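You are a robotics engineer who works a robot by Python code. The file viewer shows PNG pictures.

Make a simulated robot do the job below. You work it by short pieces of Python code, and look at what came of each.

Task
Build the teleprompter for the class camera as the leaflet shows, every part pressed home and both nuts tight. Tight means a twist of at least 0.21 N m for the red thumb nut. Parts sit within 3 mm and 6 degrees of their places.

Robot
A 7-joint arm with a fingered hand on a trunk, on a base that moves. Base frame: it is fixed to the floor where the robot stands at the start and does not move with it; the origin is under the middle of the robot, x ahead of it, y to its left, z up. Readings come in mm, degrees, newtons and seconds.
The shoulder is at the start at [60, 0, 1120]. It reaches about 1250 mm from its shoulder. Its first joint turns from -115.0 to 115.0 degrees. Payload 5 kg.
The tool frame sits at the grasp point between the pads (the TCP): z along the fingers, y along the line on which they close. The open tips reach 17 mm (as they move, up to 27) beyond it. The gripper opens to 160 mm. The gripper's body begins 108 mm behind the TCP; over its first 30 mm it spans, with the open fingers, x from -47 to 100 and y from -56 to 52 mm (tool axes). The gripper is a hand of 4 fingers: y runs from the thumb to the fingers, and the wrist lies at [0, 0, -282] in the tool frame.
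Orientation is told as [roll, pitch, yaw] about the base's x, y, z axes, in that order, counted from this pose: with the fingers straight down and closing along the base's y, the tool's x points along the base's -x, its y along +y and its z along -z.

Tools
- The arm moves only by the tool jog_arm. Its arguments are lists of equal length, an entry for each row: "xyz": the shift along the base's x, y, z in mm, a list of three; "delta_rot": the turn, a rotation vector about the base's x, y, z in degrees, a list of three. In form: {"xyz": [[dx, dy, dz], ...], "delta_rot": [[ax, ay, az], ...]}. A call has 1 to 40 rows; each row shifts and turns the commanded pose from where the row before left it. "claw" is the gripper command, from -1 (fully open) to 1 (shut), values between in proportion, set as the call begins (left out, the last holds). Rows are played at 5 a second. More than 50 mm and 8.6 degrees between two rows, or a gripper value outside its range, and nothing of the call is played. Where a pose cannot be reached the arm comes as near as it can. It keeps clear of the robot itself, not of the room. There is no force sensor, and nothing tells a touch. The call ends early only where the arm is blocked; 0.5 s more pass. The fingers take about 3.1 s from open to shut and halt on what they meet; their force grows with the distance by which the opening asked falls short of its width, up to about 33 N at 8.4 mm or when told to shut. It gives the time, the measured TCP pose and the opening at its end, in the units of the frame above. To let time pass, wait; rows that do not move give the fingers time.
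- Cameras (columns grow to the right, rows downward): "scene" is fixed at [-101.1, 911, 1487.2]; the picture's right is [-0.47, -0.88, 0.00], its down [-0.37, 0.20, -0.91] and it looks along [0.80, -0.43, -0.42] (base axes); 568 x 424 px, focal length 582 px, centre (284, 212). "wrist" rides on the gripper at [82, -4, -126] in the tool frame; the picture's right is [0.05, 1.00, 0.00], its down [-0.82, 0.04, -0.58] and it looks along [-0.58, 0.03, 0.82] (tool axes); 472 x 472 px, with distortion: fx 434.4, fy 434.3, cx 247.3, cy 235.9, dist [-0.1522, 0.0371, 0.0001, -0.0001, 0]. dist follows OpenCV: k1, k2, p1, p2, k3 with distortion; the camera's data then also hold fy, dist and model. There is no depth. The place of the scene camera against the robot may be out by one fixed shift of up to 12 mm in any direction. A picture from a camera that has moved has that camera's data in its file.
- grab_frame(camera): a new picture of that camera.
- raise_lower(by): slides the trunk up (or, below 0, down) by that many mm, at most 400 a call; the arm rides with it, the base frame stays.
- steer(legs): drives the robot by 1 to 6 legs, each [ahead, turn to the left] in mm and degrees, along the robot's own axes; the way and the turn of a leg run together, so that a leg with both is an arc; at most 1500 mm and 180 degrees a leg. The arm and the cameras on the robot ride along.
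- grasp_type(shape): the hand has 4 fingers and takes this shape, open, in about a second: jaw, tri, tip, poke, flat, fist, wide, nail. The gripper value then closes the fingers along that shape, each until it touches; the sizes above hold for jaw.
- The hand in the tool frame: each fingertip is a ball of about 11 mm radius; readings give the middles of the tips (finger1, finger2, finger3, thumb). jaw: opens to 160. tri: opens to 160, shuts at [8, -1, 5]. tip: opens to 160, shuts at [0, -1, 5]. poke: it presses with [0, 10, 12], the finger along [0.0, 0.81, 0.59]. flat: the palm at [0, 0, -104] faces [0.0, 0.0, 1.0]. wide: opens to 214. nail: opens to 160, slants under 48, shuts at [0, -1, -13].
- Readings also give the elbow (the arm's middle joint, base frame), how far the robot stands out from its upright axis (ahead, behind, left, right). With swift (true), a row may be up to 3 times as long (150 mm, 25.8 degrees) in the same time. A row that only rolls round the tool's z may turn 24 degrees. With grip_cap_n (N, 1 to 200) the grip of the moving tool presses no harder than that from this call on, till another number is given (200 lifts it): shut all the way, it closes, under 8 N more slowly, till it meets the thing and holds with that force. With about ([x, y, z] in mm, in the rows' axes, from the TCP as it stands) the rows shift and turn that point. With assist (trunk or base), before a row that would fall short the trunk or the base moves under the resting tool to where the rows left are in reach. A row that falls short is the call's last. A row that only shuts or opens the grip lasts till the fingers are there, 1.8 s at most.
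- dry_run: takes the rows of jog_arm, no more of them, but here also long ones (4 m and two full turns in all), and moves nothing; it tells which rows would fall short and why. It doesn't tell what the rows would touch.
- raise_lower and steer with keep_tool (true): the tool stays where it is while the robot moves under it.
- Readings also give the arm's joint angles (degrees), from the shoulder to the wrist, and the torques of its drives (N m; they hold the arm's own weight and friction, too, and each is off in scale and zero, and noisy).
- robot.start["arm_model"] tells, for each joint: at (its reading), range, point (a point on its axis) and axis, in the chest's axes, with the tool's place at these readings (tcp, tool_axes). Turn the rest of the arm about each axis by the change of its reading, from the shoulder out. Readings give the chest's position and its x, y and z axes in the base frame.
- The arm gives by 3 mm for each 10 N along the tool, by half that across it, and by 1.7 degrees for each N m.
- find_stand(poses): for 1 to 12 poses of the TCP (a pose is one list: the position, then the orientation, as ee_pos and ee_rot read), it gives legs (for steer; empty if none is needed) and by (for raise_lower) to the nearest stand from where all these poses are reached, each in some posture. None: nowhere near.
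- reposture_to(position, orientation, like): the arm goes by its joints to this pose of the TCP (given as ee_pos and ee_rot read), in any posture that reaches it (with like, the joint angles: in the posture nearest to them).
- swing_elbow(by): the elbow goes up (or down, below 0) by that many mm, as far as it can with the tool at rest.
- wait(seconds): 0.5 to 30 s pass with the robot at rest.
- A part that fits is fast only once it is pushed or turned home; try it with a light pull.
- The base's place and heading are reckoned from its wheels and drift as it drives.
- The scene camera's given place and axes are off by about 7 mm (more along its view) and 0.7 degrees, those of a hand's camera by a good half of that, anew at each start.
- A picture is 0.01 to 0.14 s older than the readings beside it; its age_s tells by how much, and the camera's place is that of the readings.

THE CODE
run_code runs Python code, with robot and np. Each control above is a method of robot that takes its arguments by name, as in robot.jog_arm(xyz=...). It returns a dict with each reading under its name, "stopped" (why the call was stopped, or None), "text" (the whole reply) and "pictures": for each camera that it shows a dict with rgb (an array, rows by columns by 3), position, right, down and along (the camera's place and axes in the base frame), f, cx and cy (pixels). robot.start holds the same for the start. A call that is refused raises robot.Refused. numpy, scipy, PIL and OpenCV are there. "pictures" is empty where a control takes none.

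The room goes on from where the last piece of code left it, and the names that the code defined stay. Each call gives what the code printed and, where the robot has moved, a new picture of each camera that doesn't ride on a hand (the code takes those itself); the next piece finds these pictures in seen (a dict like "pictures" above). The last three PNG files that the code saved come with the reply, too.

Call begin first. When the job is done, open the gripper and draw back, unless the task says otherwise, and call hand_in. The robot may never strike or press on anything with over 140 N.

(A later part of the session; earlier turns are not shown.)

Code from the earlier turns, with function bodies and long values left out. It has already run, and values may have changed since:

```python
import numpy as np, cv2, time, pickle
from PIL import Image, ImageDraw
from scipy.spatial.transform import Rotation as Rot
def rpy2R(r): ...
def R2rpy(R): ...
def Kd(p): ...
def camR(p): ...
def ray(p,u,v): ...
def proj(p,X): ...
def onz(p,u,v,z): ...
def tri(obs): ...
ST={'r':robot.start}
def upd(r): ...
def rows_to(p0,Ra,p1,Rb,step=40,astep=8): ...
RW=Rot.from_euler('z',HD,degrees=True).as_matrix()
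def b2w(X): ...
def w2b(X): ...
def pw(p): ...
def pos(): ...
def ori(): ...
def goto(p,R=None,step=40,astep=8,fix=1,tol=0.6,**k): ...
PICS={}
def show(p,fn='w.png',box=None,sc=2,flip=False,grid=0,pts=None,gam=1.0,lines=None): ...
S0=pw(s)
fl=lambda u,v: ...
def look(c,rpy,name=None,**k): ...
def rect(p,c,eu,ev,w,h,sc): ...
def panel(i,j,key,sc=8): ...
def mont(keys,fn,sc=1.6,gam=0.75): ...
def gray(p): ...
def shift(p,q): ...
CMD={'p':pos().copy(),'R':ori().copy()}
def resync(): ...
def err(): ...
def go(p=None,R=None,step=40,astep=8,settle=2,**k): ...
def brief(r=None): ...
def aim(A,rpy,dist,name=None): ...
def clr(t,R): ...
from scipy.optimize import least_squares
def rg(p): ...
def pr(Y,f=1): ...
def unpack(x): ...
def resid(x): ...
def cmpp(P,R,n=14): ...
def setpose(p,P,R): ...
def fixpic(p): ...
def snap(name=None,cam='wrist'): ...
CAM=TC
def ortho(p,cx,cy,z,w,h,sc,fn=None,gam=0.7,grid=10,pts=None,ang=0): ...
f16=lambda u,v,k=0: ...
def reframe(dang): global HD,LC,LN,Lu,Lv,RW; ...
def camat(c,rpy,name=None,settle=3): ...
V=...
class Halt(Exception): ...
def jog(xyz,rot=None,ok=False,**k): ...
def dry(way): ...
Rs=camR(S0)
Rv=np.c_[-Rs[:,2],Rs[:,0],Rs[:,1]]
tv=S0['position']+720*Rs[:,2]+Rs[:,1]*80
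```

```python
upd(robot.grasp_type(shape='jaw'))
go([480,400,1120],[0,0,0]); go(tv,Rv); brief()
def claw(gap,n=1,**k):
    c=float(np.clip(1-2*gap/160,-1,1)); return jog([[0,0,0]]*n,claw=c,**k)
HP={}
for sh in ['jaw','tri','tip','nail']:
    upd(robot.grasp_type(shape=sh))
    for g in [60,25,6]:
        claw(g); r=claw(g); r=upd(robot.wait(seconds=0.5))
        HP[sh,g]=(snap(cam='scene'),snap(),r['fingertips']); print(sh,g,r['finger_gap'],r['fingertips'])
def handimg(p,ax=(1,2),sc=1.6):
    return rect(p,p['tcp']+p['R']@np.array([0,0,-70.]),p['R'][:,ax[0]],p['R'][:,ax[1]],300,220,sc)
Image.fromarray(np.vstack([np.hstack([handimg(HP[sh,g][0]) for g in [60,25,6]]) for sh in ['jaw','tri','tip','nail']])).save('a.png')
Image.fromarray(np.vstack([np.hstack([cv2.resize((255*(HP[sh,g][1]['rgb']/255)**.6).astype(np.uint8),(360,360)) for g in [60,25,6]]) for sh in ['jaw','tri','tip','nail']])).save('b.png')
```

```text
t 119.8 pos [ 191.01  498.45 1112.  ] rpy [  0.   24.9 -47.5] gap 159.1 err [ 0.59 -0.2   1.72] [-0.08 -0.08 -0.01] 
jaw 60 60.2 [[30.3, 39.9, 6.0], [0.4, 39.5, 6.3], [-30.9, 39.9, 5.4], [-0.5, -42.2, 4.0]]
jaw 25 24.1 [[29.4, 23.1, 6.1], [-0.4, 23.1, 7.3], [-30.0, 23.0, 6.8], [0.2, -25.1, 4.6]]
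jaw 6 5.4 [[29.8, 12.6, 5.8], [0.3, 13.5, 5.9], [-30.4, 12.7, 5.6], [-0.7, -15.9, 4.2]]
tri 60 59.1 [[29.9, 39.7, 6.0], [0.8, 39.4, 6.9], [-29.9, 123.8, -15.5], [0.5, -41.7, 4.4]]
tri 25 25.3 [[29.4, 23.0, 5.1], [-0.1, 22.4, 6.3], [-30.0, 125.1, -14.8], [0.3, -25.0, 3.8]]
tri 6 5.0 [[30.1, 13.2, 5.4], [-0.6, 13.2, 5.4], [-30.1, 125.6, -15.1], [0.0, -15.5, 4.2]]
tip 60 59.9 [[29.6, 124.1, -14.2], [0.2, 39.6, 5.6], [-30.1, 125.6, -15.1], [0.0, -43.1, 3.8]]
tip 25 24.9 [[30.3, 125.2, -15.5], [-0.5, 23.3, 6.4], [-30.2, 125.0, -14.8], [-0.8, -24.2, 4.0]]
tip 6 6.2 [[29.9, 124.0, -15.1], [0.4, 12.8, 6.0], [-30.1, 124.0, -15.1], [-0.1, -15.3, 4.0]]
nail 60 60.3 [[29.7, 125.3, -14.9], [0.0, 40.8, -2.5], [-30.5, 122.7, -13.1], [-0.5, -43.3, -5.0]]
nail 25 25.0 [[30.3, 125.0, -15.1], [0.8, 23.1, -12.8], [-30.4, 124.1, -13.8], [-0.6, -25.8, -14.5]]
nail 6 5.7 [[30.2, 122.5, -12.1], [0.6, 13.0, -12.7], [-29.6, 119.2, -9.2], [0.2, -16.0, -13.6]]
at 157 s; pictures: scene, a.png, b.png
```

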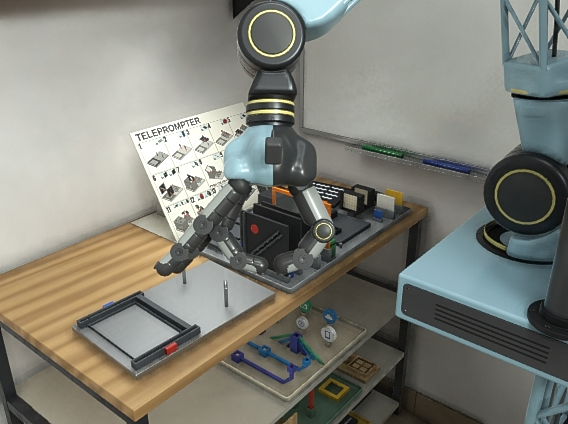

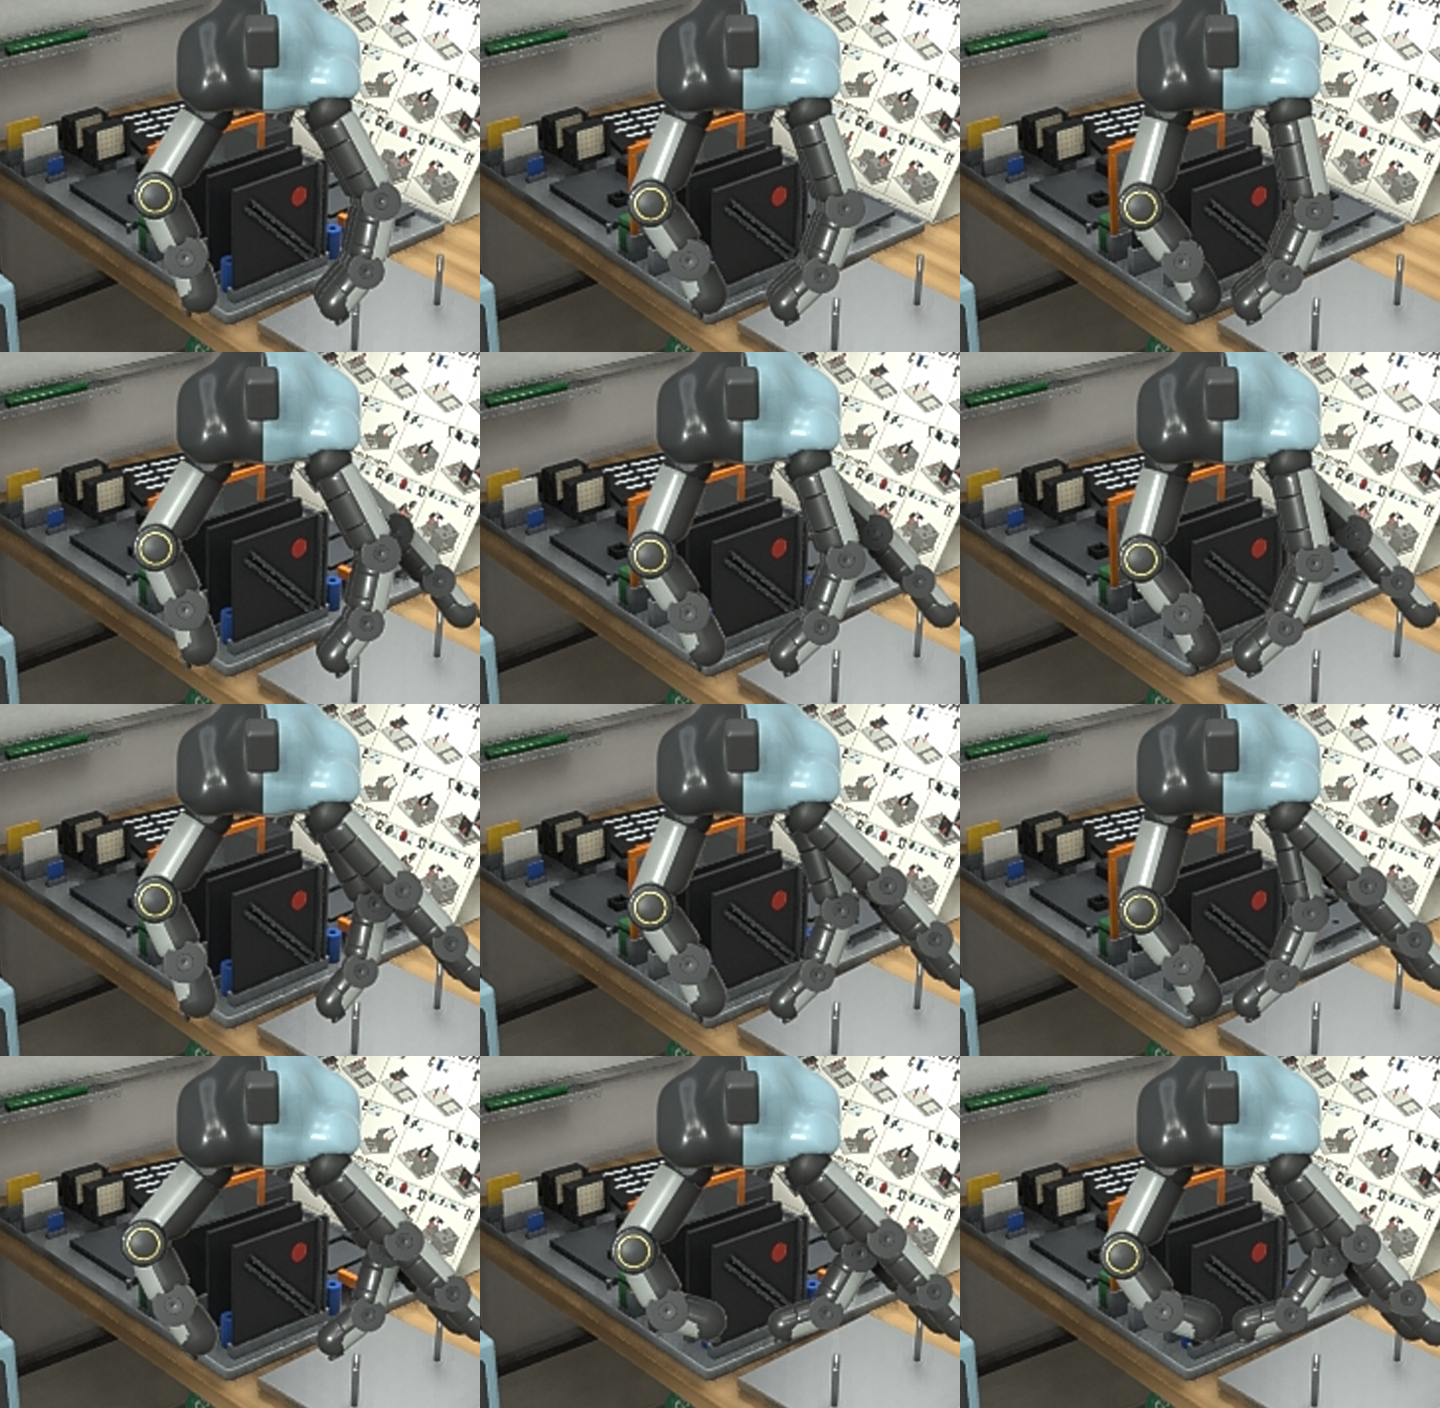

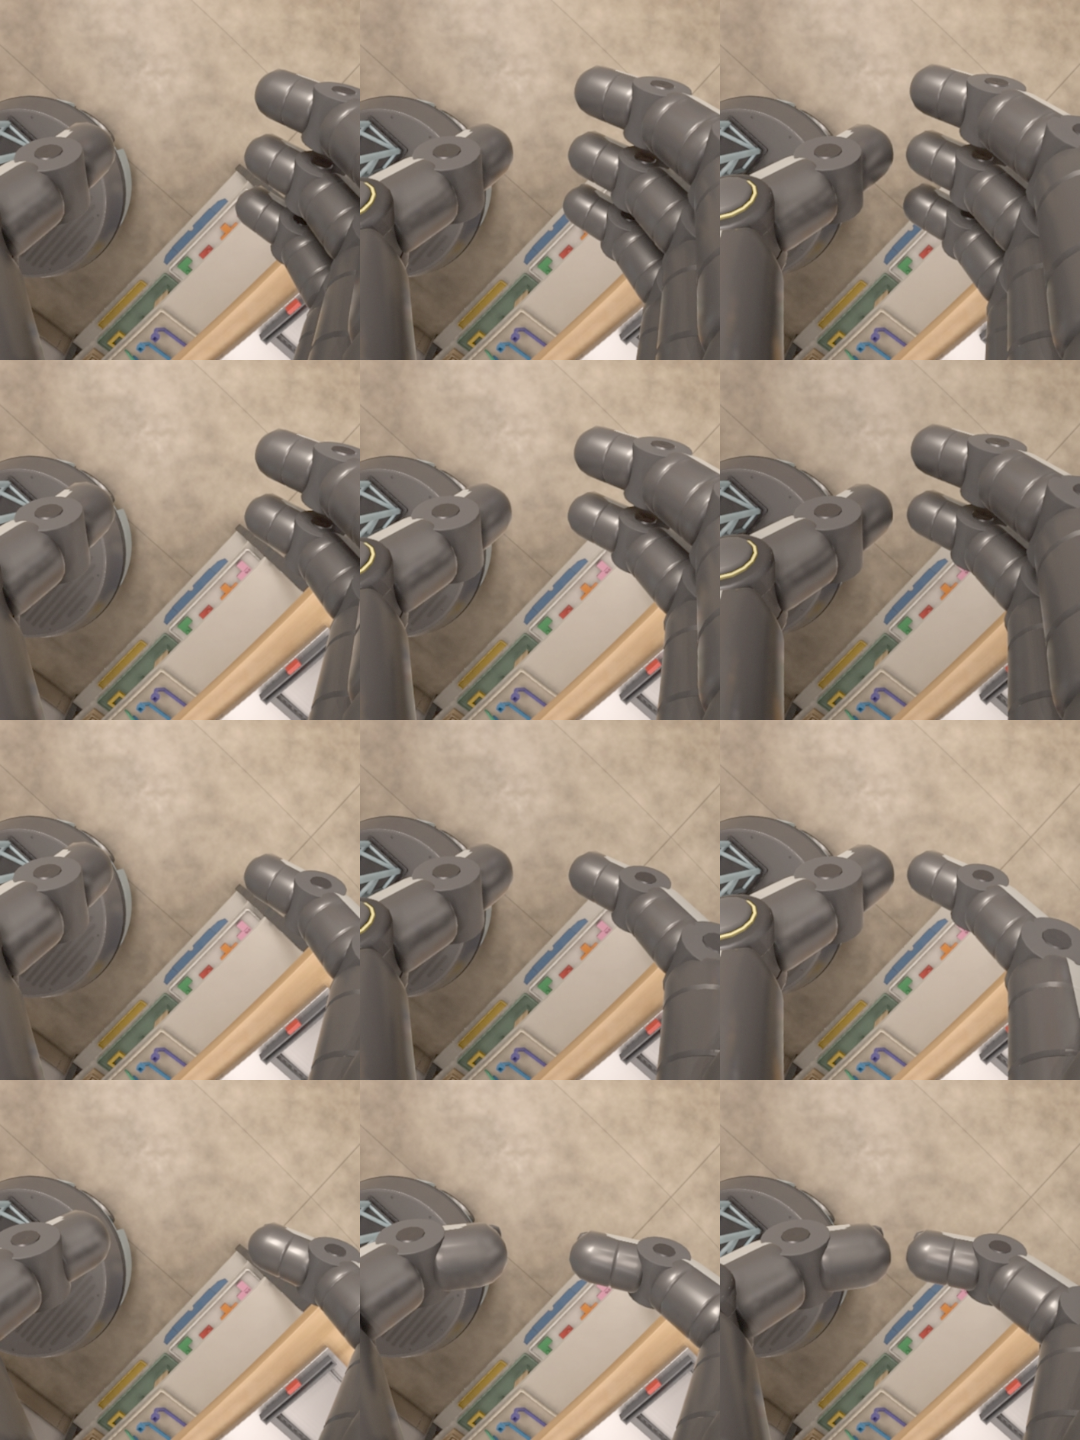

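```python
def circ(c,r,n=(0,0,1),N=40):
    n=np.array(n,float); n/=np.linalg.norm(n); a=np.cross(n,[1,0,0] if abs(n[0])<.9 else [0,1,0]); a/=np.linalg.norm(a); b=np.cross(n,a)
    t=np.linspace(0,2*np.pi,N+1)[:,None]; return np.array(c)+r*(np.cos(t)*a+np.sin(t)*b)
def t2w(p,X): return p['P']+np.array(X,float)@p['Rt'].T
def w2t(p,X): return (np.array(X,float)-p['P'])@p['Rt']
def ball(p,c,r): return proj(p,circ(c,r,c-p['position']))
p=HP['jaw',25][1]
L=[ball(p,t2w(p,[x,23,6]),10.5) for x in(30,0,-30)]+[ball(p,t2w(p,[0,-25,4]),12.5)]
show(p,'a.png',box=(100,60,400,330),sc=4,lines=L,gam=.6)
def op(p,cx,cy,z,w,h,sc):
    return lambda u,v:(p,*proj(p,[cx-(v-h*sc/2)/sc,cy-(u-w*sc/2)/sc,z])[0])
ortho(PICS['Y2'],600,60,822,200,260,4.5,'b.png',gam=.6)
ortho(PICS['Y3'],600,60,822,200,260,4.5,'c.png',gam=.6)
```

```text
at 157 s; pictures: a.png, b.png, c.png
```

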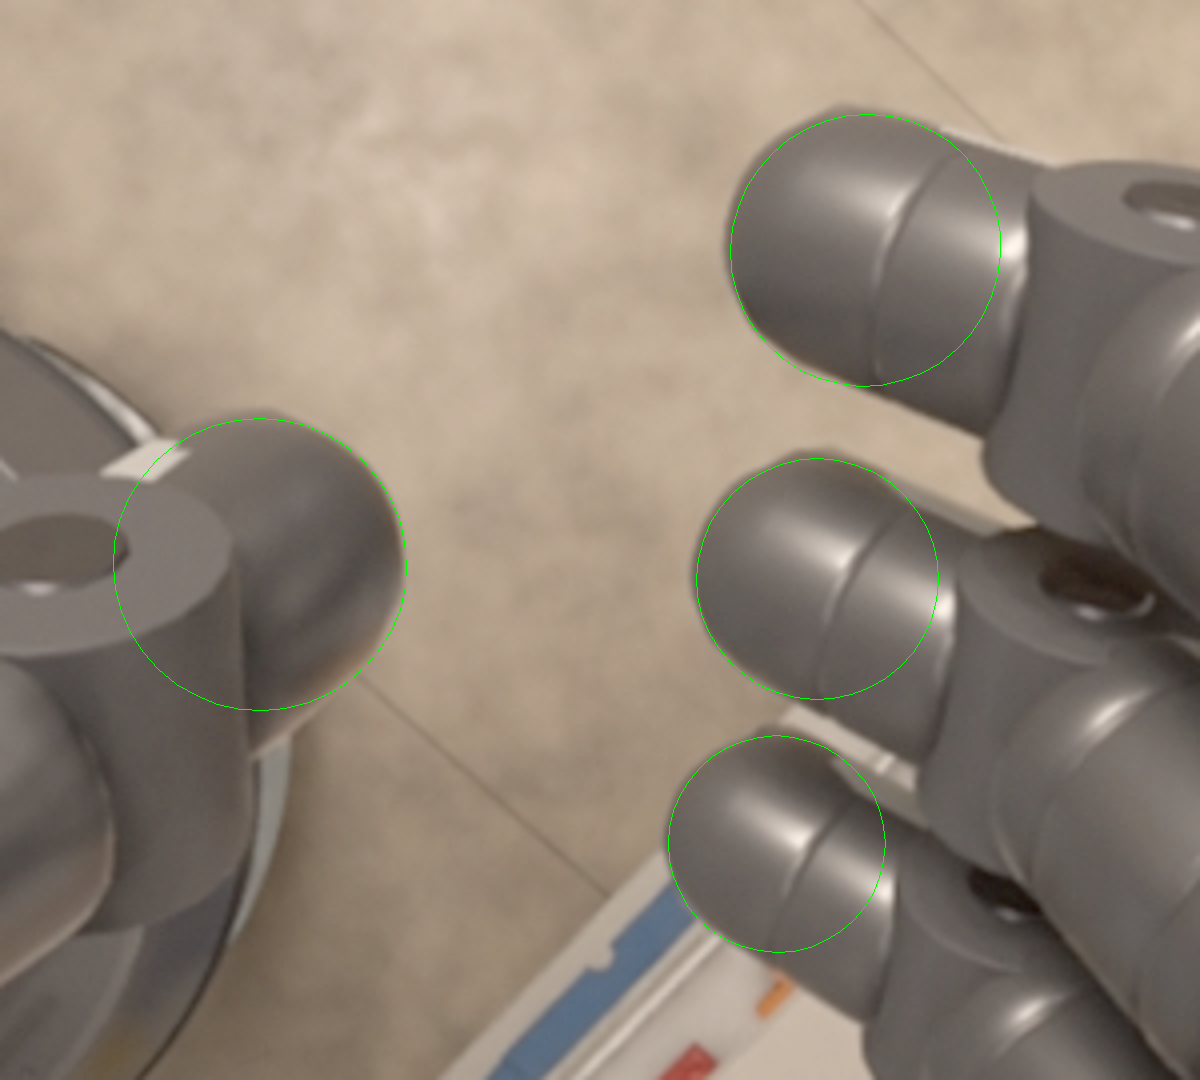

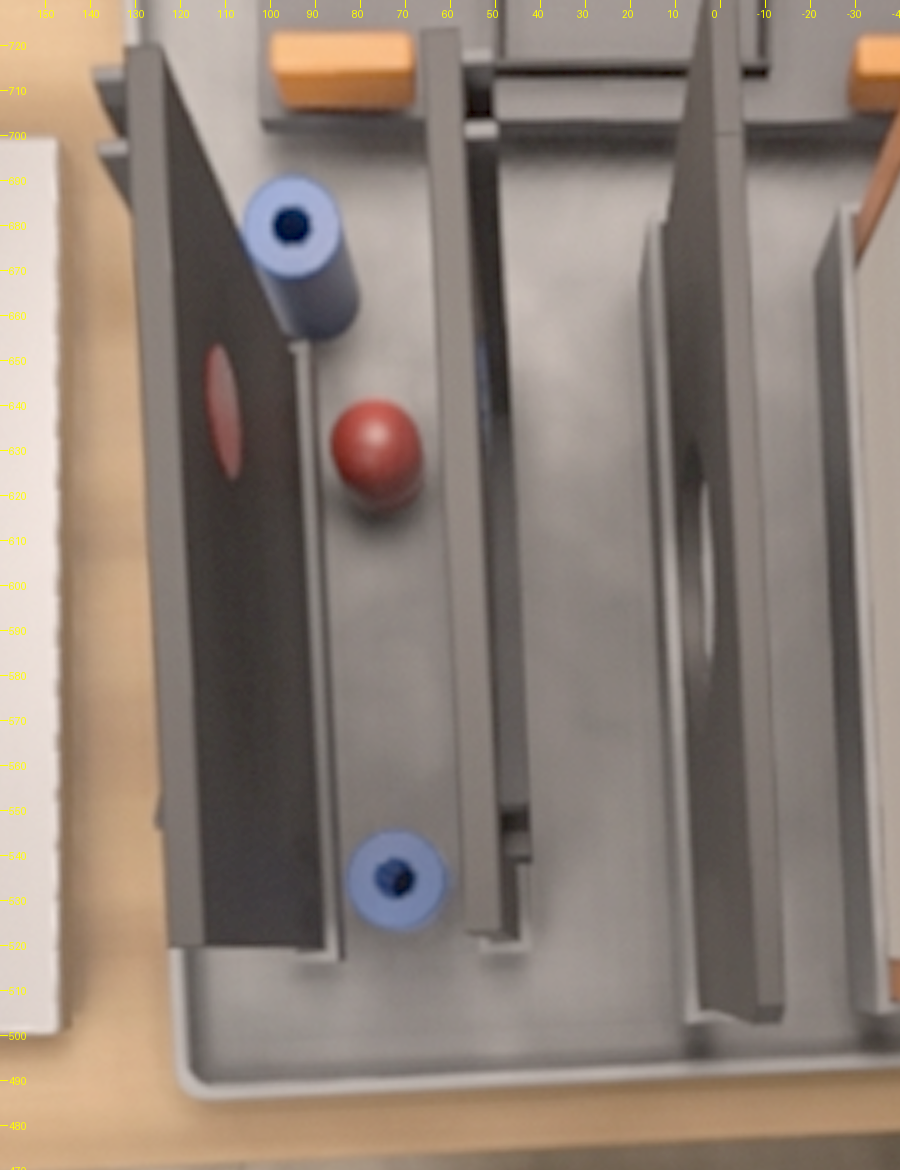

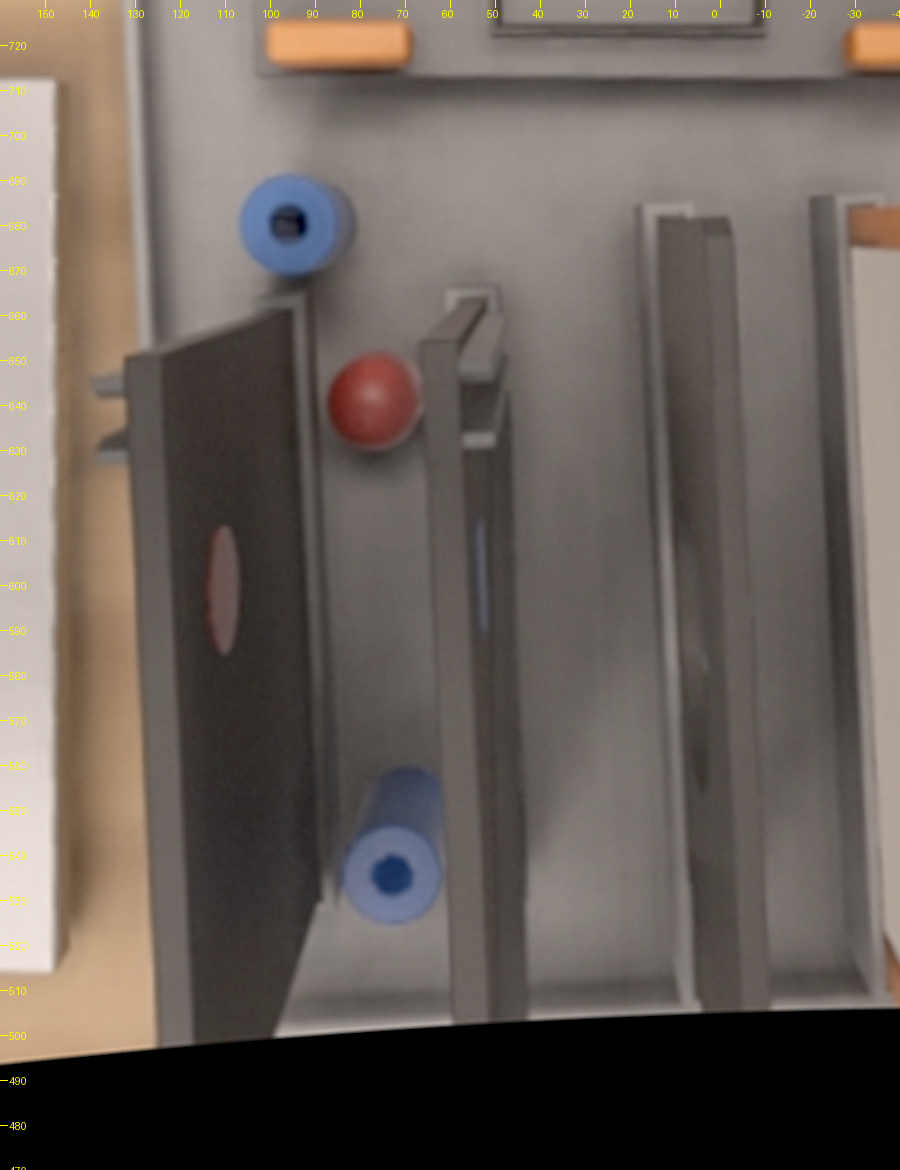

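```python
o1,o2,o3=[op(PICS[k],600,60,822,200,260,4.5) for k in('Y1','Y2','Y3')]
Y12=PICS['Y12']; f25=lambda p,u,v:(p,471-(u+.5)/2.5+.5,471-(v+.5)/2.5+.5)
def T(n,*o): X,e=tri(o); print(n,X,e); return X
T('red far top outer',o1(202,183),o2(125,46),o3(125,356))
T('red far top inner',o1(238,182),o2(160,45),o3(160,354))
T('red near top outer',o1(246,1080),o2(169,947))
T('red near top inner',o1(282,1079),o2(204,946))
T('blue far top L',o1(498,168),o2(421,29),o3(421,341))
T('blue far top R',o1(534,166),o2(457,28),o3(457,340))
T('blue near top L',o1(543,1065),o2(466,934),f25(Y12,152,455))
T('blue near top R',o1(578,1064),o2(501,932),f25(Y12,180,456))
T('back near top',o1(844,1113),o2(783,1004),f25(Y12,404,555))
T('back far top',o1(795,90),o3(731,236))
T('sp far',o1(290,222),o2(292,224),o3(289,223))
T('sp near',o1(393,873),o2(396,878),o3(392,874),f25(Y12,189,723))
T('tally',o1(363,425),o2(376,444),o3(374,401))
```

```text
red far top outer [659.69 104.56 923.33] [0.03 0.31 0.3 ]
red far top inner [659.94  99.09 923.17] [0.1  0.25 0.35]
red near top outer [519.39  97.98 920.7 ] [0.06 0.06]
red near top inner [519.58  92.37 920.93] [0.13 0.13]
blue far top L [662.02  58.47 923.64] [0.12 0.34 0.24]
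blue far top R [662.22  52.87 923.66] [0.11 0.34 0.24]
blue near top L [522.13  51.22 923.69] [0.61 0.76 0.43]
blue near top R [522.35  45.67 923.42] [0.55 0.67 0.58]
back near top [510.5   -0.25 909.8 ] [0.66 0.5  0.66]
back far top [678.29   8.97 911.67] [0.04 0.04]
sp far [680.55  95.53 821.63] [0.21 0.37 0.32]
sp near [535.75  72.27 822.04] [0.47 0.9  0.62 0.93]
tally [638.43  79.11 800.48] [0.18 0.27 0.09]
at 157 s; pictures: none, as the robot has not moved
```

```python
upd(robot.grasp_type(shape='tip')); claw(36); claw(36)
print(ST['r']['text'])
Rv2=Rv@Rot.from_euler('z',90,degrees=True).as_matrix(); print(Rv2[:,1]@S0['along'])
if Rv2[:,1]@S0['along']<0: Rv2=Rv@Rot.from_euler('z',-90,degrees=True).as_matrix()
print(R2rpy(Rv2))
dry([(tv,Rv2)])
go(tv+[0,0,100],Rv2); p=snap(cam='scene')
im=rect(p,p['tcp']+p['R']@np.array([0,-50,-80.]),p['R'][:,0],p['R'][:,2],260,240,4.5)
Image.fromarray(im).save('a.png'); brief()
```

```text
time: 160.7
ee_pos: [445.1, 619.9, 1112.2]
ee_rot: [0.2, 24.8, -28.0]
finger_gap: 35.3
shape: tip
fingertips: [[30.1, 120.5, -11.3], [0.3, 28.0, 5.5], [-30.0, 116.2, -7.9], [0.4, -31.3, 4.1]]
joint angles: [-3.4, 5.3, 58.8, 125.1, 26.4, 45.7, 4.0]
joint torques: [-1.45, -11.54, -0.87, -20.4, 0.65, -0.45, -0.32]
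elbow: [528.3, 173.1, 1615.1]
joints allow a turn about the tool's z of: [170.0, -260.0]
trunk travel left (down, up): [-475.0, 515.0]
robot x, y, heading: [430.7, 86.1, 21.9]
stands out: [360.0, 310.0, 598.0, 350.0]
chest position: [427.2, 88.5, 1120.4]
chest axes: [[0.9286, 0.3711, 0.0], [-0.3711, 0.9286, -0.0002], [-0.0001, 0.0002, 1.0]]
1.0000164894551569
[ -25.01    0.   -137.49]
every row is in reach
fingertips at the last pose, as now bent (base frame): [[559.0, 592.0, 1070.0], [465.0, 608.0, 1094.0], [527.0, 541.0, 1069.0], [418.0, 633.0, 1121.0]]
t 163.8 pos [ 190.6   498.49 1210.8 ] rpy [ -25.1    0.1 -137.4] gap 35.3 err [ 0.18 -0.16  0.52] [ 0.13 -0.01  0.09]
at 164 s; pictures: scene, a.png
```

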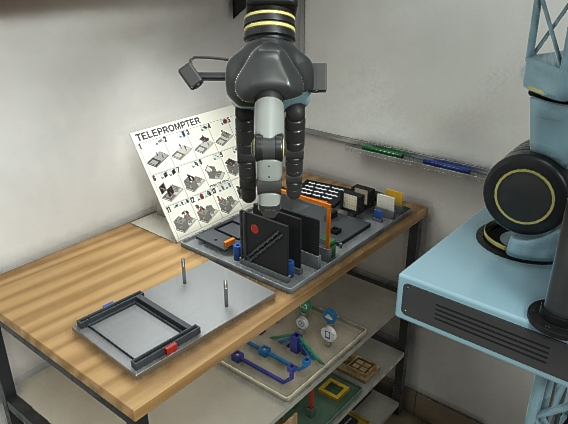

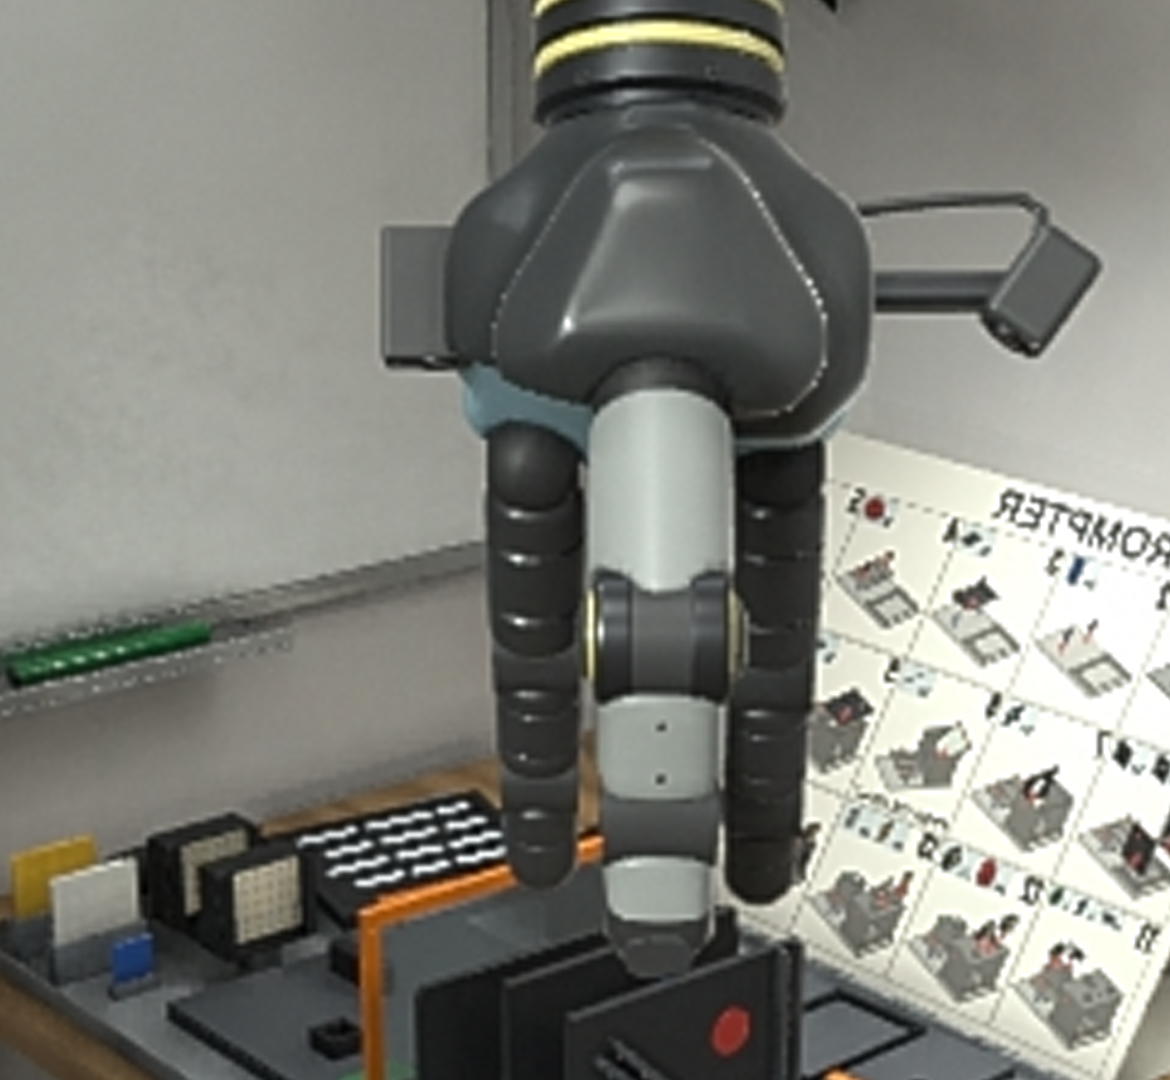

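```python
PIN=np.array([0,0,5.])
def gp(X,R=None,**k):
    """put the pinch centre at X"""
    R=CMD['R'] if R is None else np.array(R,float)
    if R.shape==(3,): R=rpy2R(R)
    return go(np.array(X,float)-R@PIN,R,**k)
def pin(): return CMD['p']+CMD['R']@PIN
go([480,400,1120],[0,0,-40]); go([600,200,1080],[0,0,0])
Rg=rpy2R([0,12,12])
gp([680.5,95.5,965],Rg); gp([680.5,95.5,845],Rg,step=15); brief()
p=snap('g'); ortho(p,680.5,95.5,822,80,80,10,'a.png',pts=[[680.5,95.5]]); show(p,'b.png',flip=True,gam=.6)
```

```text
t 172.8 pos [681.34  93.49 850.1 ] rpy [ 0.  12.  12.2] gap 35.3 err [-0.18 -2.22  0.21] [-0.  -0.   0.2]
at 173 s; pictures: scene, a.png, b.png
```

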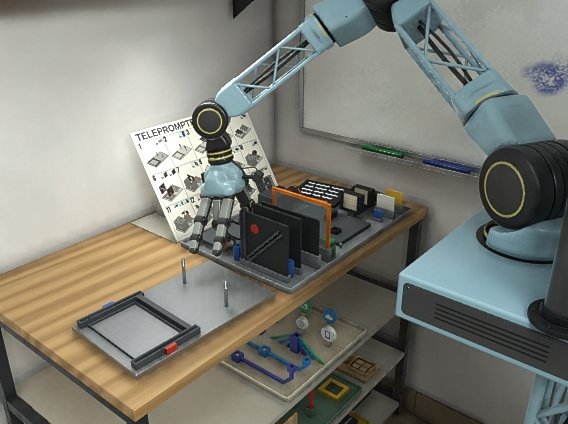

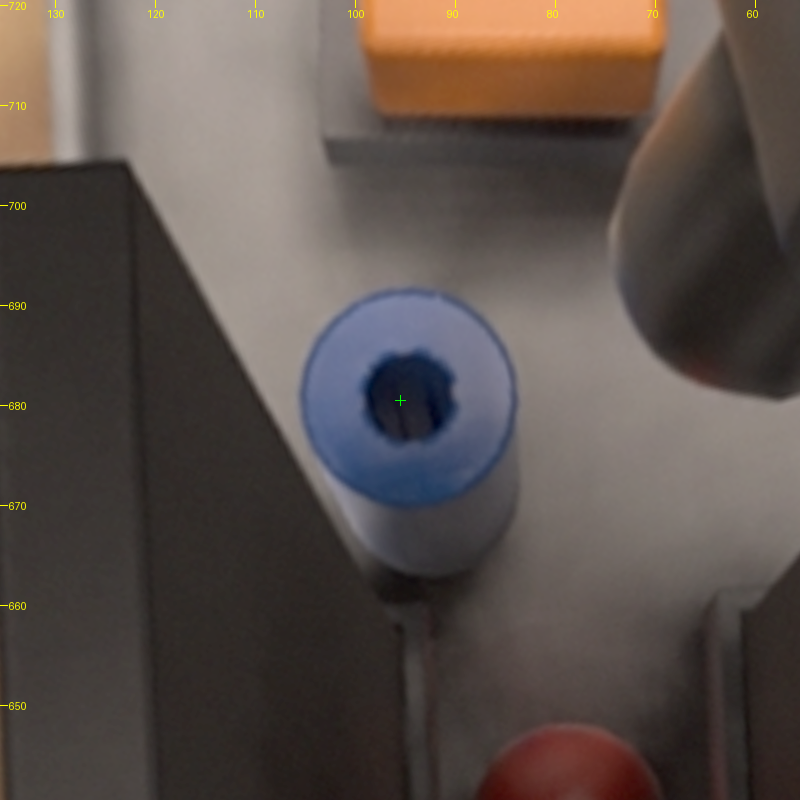

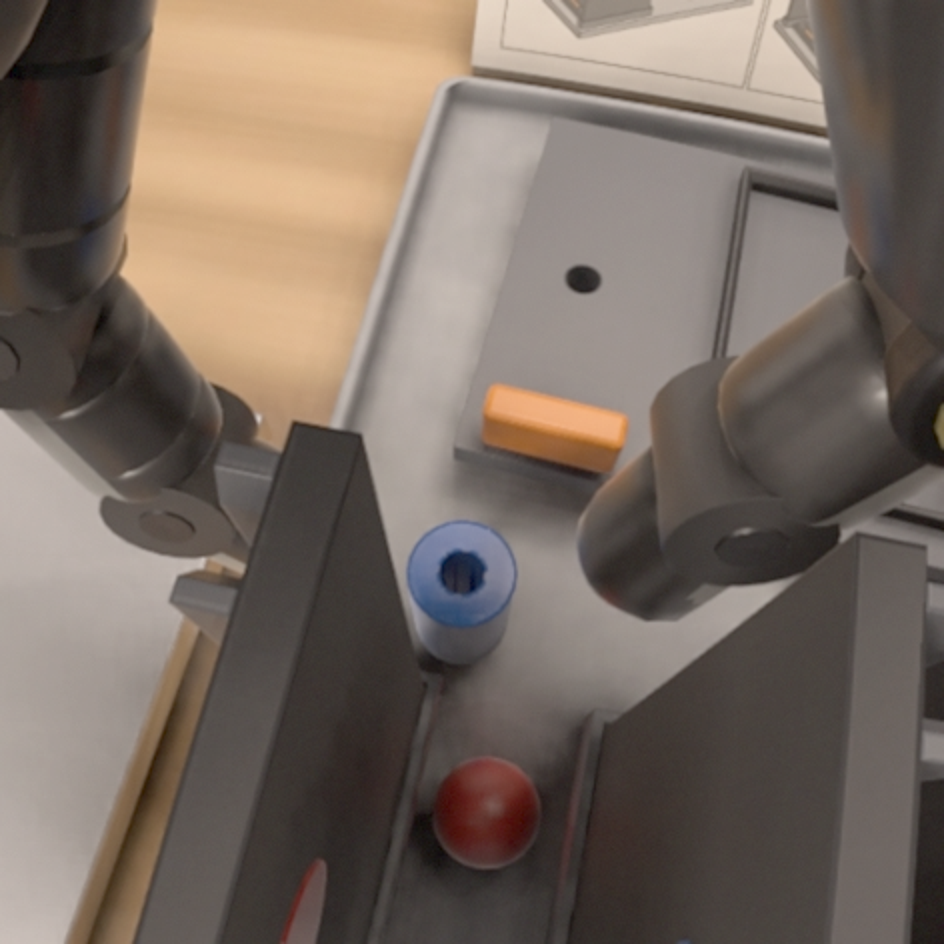

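```python
gp([680.7,96.2,815.5],step=8); brief()
p=snap('g0')
def shut(cap=None,n=2):
    k={} if cap is None else dict(grip_cap_n=cap)
    jog([[0,0,0]],claw=1,**k); r=jog([[0,0,0]]*n,claw=1); return r
r=shut(12); brief(); print(r['fingertips'])
p1=snap('g1')
gp(pin()+[0,0,20],step=7); gp(pin()+[15,0,30],step=15); brief()
p2=snap('g2')
def crop(p,box=(150,90,350,330),sc=2.5,gam=.6,lines=None):
    show(p,'/tmp/x.png',box=box,sc=sc,gam=gam,lines=lines,flip=True); return np.array(Image.open('/tmp/x.png'))
Image.fromarray(np.hstack([crop(q) for q in(p,p1,p2)])).save('a.png')
```

```text
t 174.3 pos [679.7   93.96 820.5 ] rpy [ 0.  12.  12.2] gap 35.3 err [-2.01 -2.45  0.11] [-0.  -0.   0.2] 
t 176.5 pos [679.67  93.87 820.6 ] rpy [ 0.  11.9 12.2] gap 16.4 err [-2.05 -2.55  0.21] [ 0.02 -0.1   0.2 ] 
[[29.8, 108.6, -1.3], [0.1, 17.7, 5.8], [-30.0, 96.3, 3.2], [-0.2, -20.8, 3.5]]
t 179.0 pos [696.18  95.58 871.2 ] rpy [ 0.  12.  12.2] gap 16.4 err [-0.54 -0.83  0.81] [-0.  -0.   0.2]
at 179 s; pictures: scene, x.png, a.png
```

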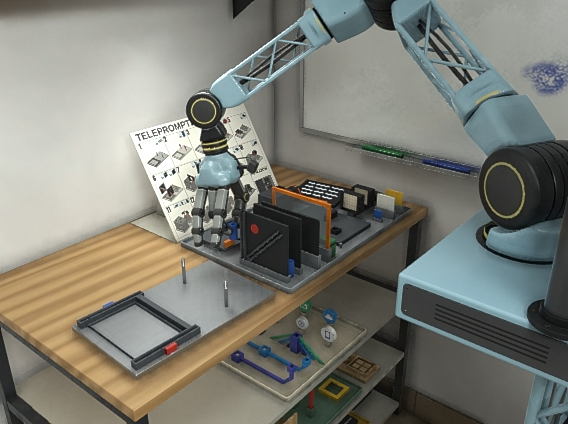

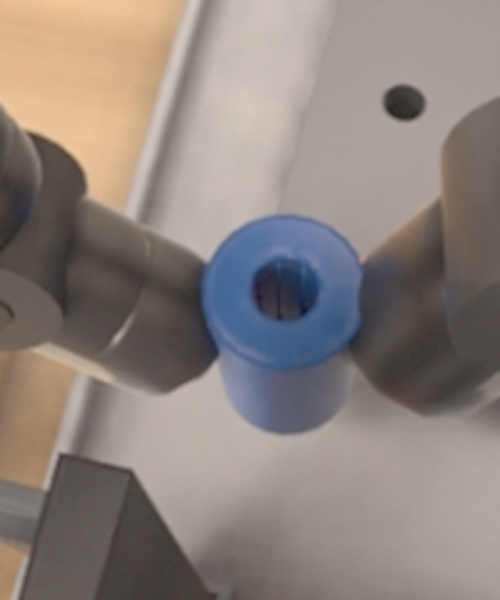

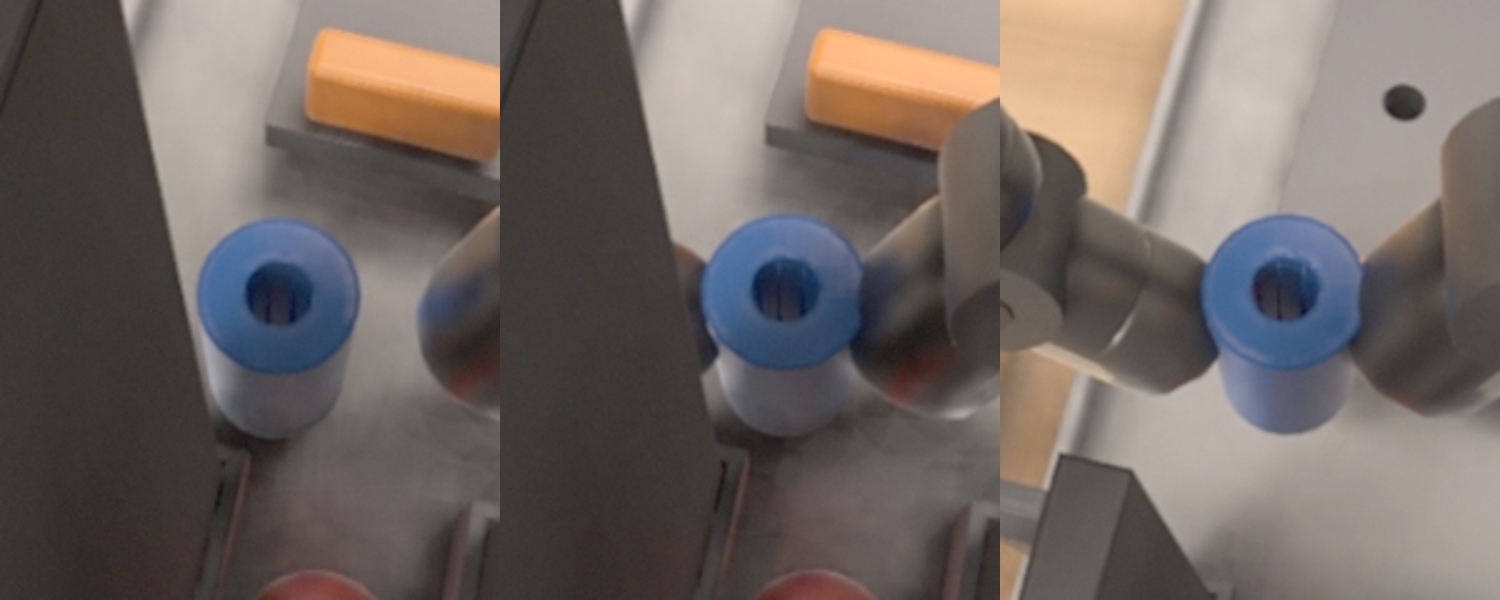

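```python
from scipy.ndimage import map_coordinates
def seg(a,b,n=None,trim=0.08):
    a=np.array(a,float);b=np.array(b,float); n=n or int(np.clip(np.linalg.norm(b-a)/2.5,5,30))
    t=np.linspace(trim,1-trim,n)[:,None]; return a+(b-a)*t
def arc(c,r,a0=0,a1=360,n=36,R=np.eye(3)):
    t=np.radians(np.linspace(a0,a1,n)); return np.array(c,float)+r*(np.cos(t)[:,None]*R[:,0]+np.sin(t)[:,None]*R[:,1])
def _edges(p,curves,w):
    if 'lin' not in p: p['lin']=cv2.GaussianBlur(p['rgb'].astype(np.float32),(0,0),0.5)
    im=p['lin']; out=[]
    s=np.arange(-w-1,w+1.01,0.25)
    for C in curves:
        uv=proj(p,C); t=np.gradient(uv,axis=0); t/=np.linalg.norm(t,axis=1)[:,None]+1e-9; n=np.c_[-t[:,1],t[:,0]]
        prof=0
        for o in(-1,0,1):
            q=uv[:,None,:]+s[None,:,None]*n[:,None,:]+o*t[:,None,:]
            prof=prof+np.stack([map_coordinates(im[...,c],[q[...,1],q[...,0]],order=1,mode='nearest') for c in range(3)],-1)/3
        g=np.linalg.norm(prof[:,4:]-prof[:,:-4],axis=-1); ss=s[2:-2]
        gw=g*np.exp(-.5*(ss/(1.2*w))**2); i=gw.argmax(1); ar=np.arange(len(i))
        win=(np.abs(np.arange(len(ss))[None]-i[:,None])<=4); gg=np.clip(g-0.6*g[ar,i][:,None],0,None)*win
        off=(gg*ss).sum(1)/(gg.sum(1)+1e-9)
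        ok=(i>0)&(i<len(ss)-1)&(g[ar,i]>3)&(uv>3).all(1)&(uv[:,0]<im.shape[1]-4)&(uv[:,1]<im.shape[0]-4)
        out.append((uv+off[:,None]*n,n,ok*np.clip(g[ar,i]/12,0,1)))
    return [np.concatenate(a) for a in zip(*out)]
def efit(ps,model,x0,sig,ws=(6,3,2,1.5),verbose=True):
    """model(x,p)-> list of world curves"""
    if isinstance(ps,dict): ps=[ps]
    x0=np.array(x0,float); x=x0.copy(); sig=np.array(sig,float)
    for w in ws:
        E=[_edges(p,model(x,p),w) for p in ps]
        def res(x): return np.concatenate([((proj(p,np.concatenate(model(x,p)))-e[0])*e[1]).sum(1)*e[2] for p,e in zip(ps,E)])
        s=least_squares(lambda x:np.r_[res(x)/(w/4),(x-x0)/sig],x,loss='cauchy',x_scale=sig,diff_step=None)
        x=s.x
    r=res(x); W=np.concatenate([e[2] for e in E])
    if verbose: print('fit',x,'med|res| %.2f px, n %d/%d'%(np.median(np.abs(r[W>0]/W[W>0])),(W>0).sum(),len(W)))
    return x
def overlay(p,curves,fn=None,pad=25,size=900,gam=.6,flip=True,dots=True):
    L=[proj(p,C) for C in curves]; A=np.concatenate(L); H,W=p['rgb'].shape[:2]
    x0,y0=np.clip(A.min(0)-pad,0,[W-10,H-10]).astype(int); x1,y1=np.clip(A.max(0)+pad,10,[W,H]).astype(int)
    sc=size/max(x1-x0,y1-y0)
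    im=(255*(p['rgb'][y0:y1,x0:x1]/255.)**gam).astype(np.uint8)
    I=Image.fromarray(im).resize((int((x1-x0)*sc),int((y1-y0)*sc)),Image.BICUBIC); d=ImageDraw.Draw(I)
    for l in L:
        q=(l-[x0,y0]+.5)*sc-.5
        if dots:
            for a,b in q: d.ellipse([a-1.2,b-1.2,a+1.2,b+1.2],fill=(0,255,0))
        else: d.line([tuple(t) for t in q],fill=(0,255,0))
    if flip and p.get('cam')!='scene': I=I.rotate(180)
    if fn: I.save(fn)
    return np.array(I)
def side(ims,fn):
    h=max(i.shape[0] for i in ims); Image.fromarray(np.hstack([np.pad(i,((0,h-i.shape[0]),(0,4),(0,0))) for i in ims])).save(fn)
def crop(p,box=(150,90,350,330),sc=2.5,gam=.6):
    x0,y0,x1,y1=box; im=(255*(p['rgb'][y0:y1,x0:x1]/255.)**gam).astype(np.uint8)
    return cv2.resize(im,None,fx=sc,fy=sc,interpolation=cv2.INTER_CUBIC)[::-1,::-1]
def RV(v): return Rot.from_rotvec(v,degrees=True).as_matrix()
gp([690,110,900]); gp([676.3,263.3,905]); brief(); print(ST['r']['fingertips'])
p=snap('h')
def spacer(x,p):
    R=RV([x[3],x[4],0]); c=x[:3]; v=p['position']-c; a=np.degrees(np.arctan2(v[1],v[0]))
    return [arc(c,11,a-65,a+65,20,R),arc(c,11,a+115,a+245,20,R),arc(c-36*R[:,2],11,a-65,a+65,20,R)]
c0=pin()+[0,0,6.3]
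x=efit(p,spacer,[*c0,0,0],[3,3,.5,5,5]); print('top rel pinch',x[:3]-t2w(p,PIN))
overlay(p,spacer(x,p)+[arc([676.3,263.3,858.5],4)],'a.png',pad=40)
```

```text
t 181.2 pos [674.59 263.7  910.4 ] rpy [-0.1 12.  12.2] gap 16.4 err [-2.72  0.18  0.51] [-0.1  -0.02  0.22] 
[[29.8, 108.6, -1.3], [0.1, 17.7, 5.8], [-30.0, 95.6, 4.5], [-0.2, -20.8, 3.5]]
fit [675.35 262.34 911.74  -1.77  -0.09] med|res| 0.13 px, n 60/60
top rel pinch [ 1.61 -0.27  6.74]
at 181 s; pictures: scene, a.png
```

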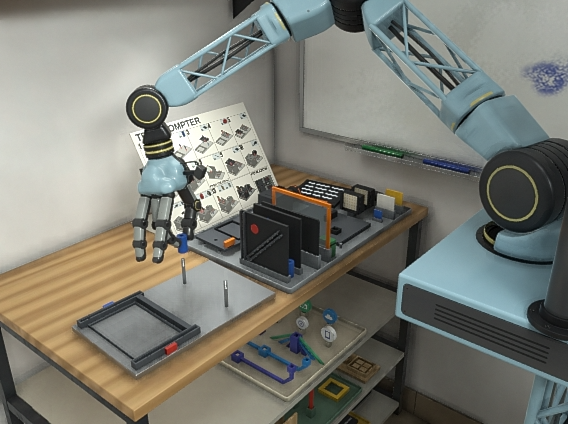

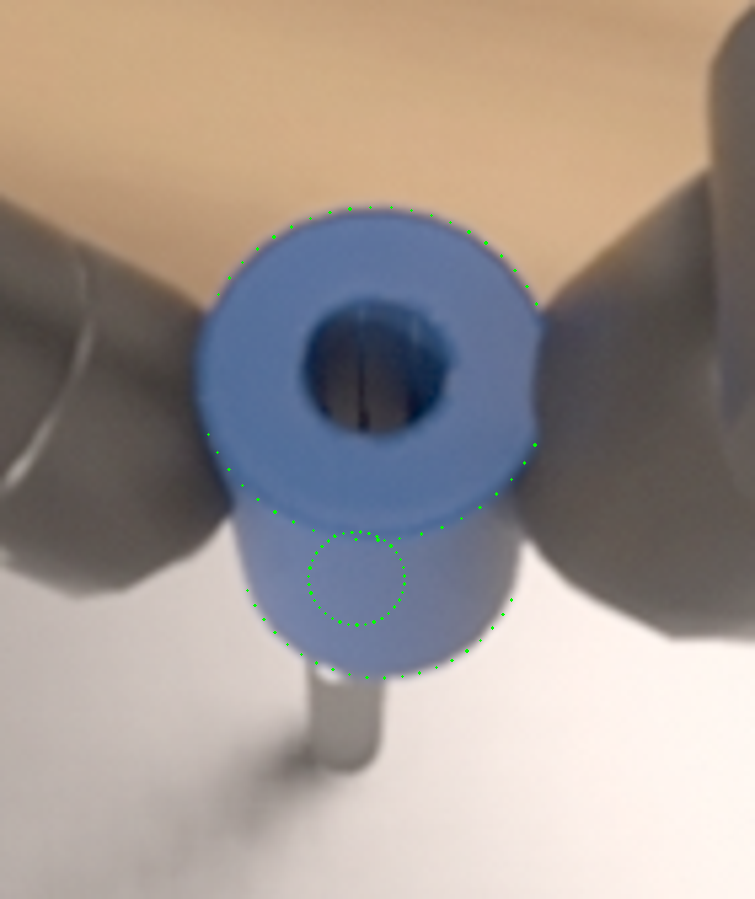

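```python
def cylside(p,a,b,r,n=10):
    a=np.array(a,float);b=np.array(b,float); s=np.cross(b-a,p['position']-(a+b)/2); s/=np.linalg.norm(s)
    return [seg(a+r*s,b+r*s,n),seg(a-r*s,b-r*s,n)]
def facing(p,c): v=p['position']-np.array(c); return np.degrees(np.arctan2(v[1],v[0]))
def stud(p,xy,z0,z1,r=4,base=True,top=None):
    C=cylside(p,[*xy,z0],[*xy,z1],r); a=facing(p,[*xy,z0])
    if base: C.append(arc([*xy,z0],r,a-70,a+70,8))
    if top: C.append(arc([*xy,top],r,a+110,a+250,8))
    return C
def basem(x,p):
    cx,cy,yaw,z,zt,r,sy=x; R=RV([0,0,yaw]); W=lambda a,b,c=0:np.array([cx,cy,z])+R@np.array([a,b,c])
    C=[seg(W(107,-105),W(107,85),30),seg(W(-107,-105),W(-107,85),30),seg(W(-100,-107+sy),W(100,-107+sy),30)]
    for s in(-68,68): C+=stud(p,W(s,0)[:2],z,z+60,r,top=zt)
    return C
xb=efit([PICS[k] for k in('B0','B1','T250','T420','B6','Y0')],basem,[608.3,263.3,0,795,858.5,4,0],[2,2,1,2,2,1,1],ws=(3,2,1.5))
side([overlay(PICS[k],basem(xb,PICS[k]),size=750) for k in('B0','B6')],'a.png')
```

```text
fit [608.13 263.33  -0.01 794.42 854.64   3.9    0.11] med|res| 0.34 px, n 704/972
at 181 s; pictures: a.png
```

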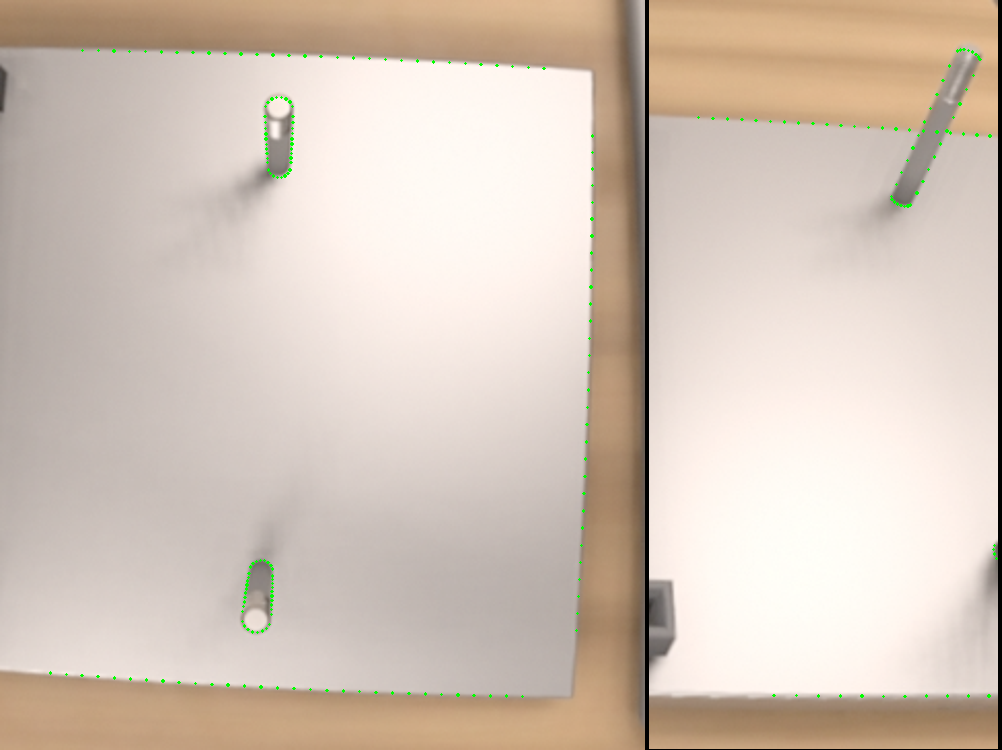

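```python
BX,SY,BZ=608.13,263.33,794.5
SF=np.array([BX+68,SY]); SN=np.array([BX-68,SY])
def localize(p,curves,sig=(1.5,1.5,.5),ws=(5,3,1.5),verbose=True):
    """curves: fixed world curves; shifts the picture's pose so they fit"""
    d=efit(p,lambda x,p:[C-x for C in curves],[0,0,0],sig,ws,verbose); setpose(p,p['P']+d,p['Rt']); return d
def rel(d,rv=None,**k):
    R=CMD['R'] if rv is None else RV(rv)@CMD['R']
    return gp(pin()+np.array(d,float),R,**k)
def spcheck(S,zt=6.7):
    p=snap('h'); cv=stud(p,S,BZ,BZ+18)
    localize(p,cv)
    x=efit(p,spacer,[*(t2w(p,PIN)+SPO),0,0],[2,2,.3,5,5])
    bot=x[:3]-36*RV([x[3],x[4],0])[:,2]; print('bottom',bot,'off',bot[:2]-S,'tilt',x[3:])
    overlay(p,spacer(x,p)+cv,'a.png',pad=30,size=600); return bot,x
SPO=np.array([1.6,-.3,6.5])
rel([1,0.8,-8],[1.7,0,0],step=4); brief()
bot,x=spcheck(SF)
```

```text
t 182.3 pos [676.95 262.87 902.2 ] rpy [ 1.7 11.6 12.5] gap 16.4 err [-1.37 -1.3   0.31] [ 0.01 -0.04  0.15] 
fit [-0.22 -0.28 -0.01] med|res| 0.09 px, n 28/28
fit [676.86 261.95 904.31  -0.03  -0.01] med|res| 0.12 px, n 60/60
bottom [676.87 261.93 868.31] off [ 0.74 -1.4 ] tilt [-0.03 -0.01]
at 182 s; pictures: scene, a.png
```

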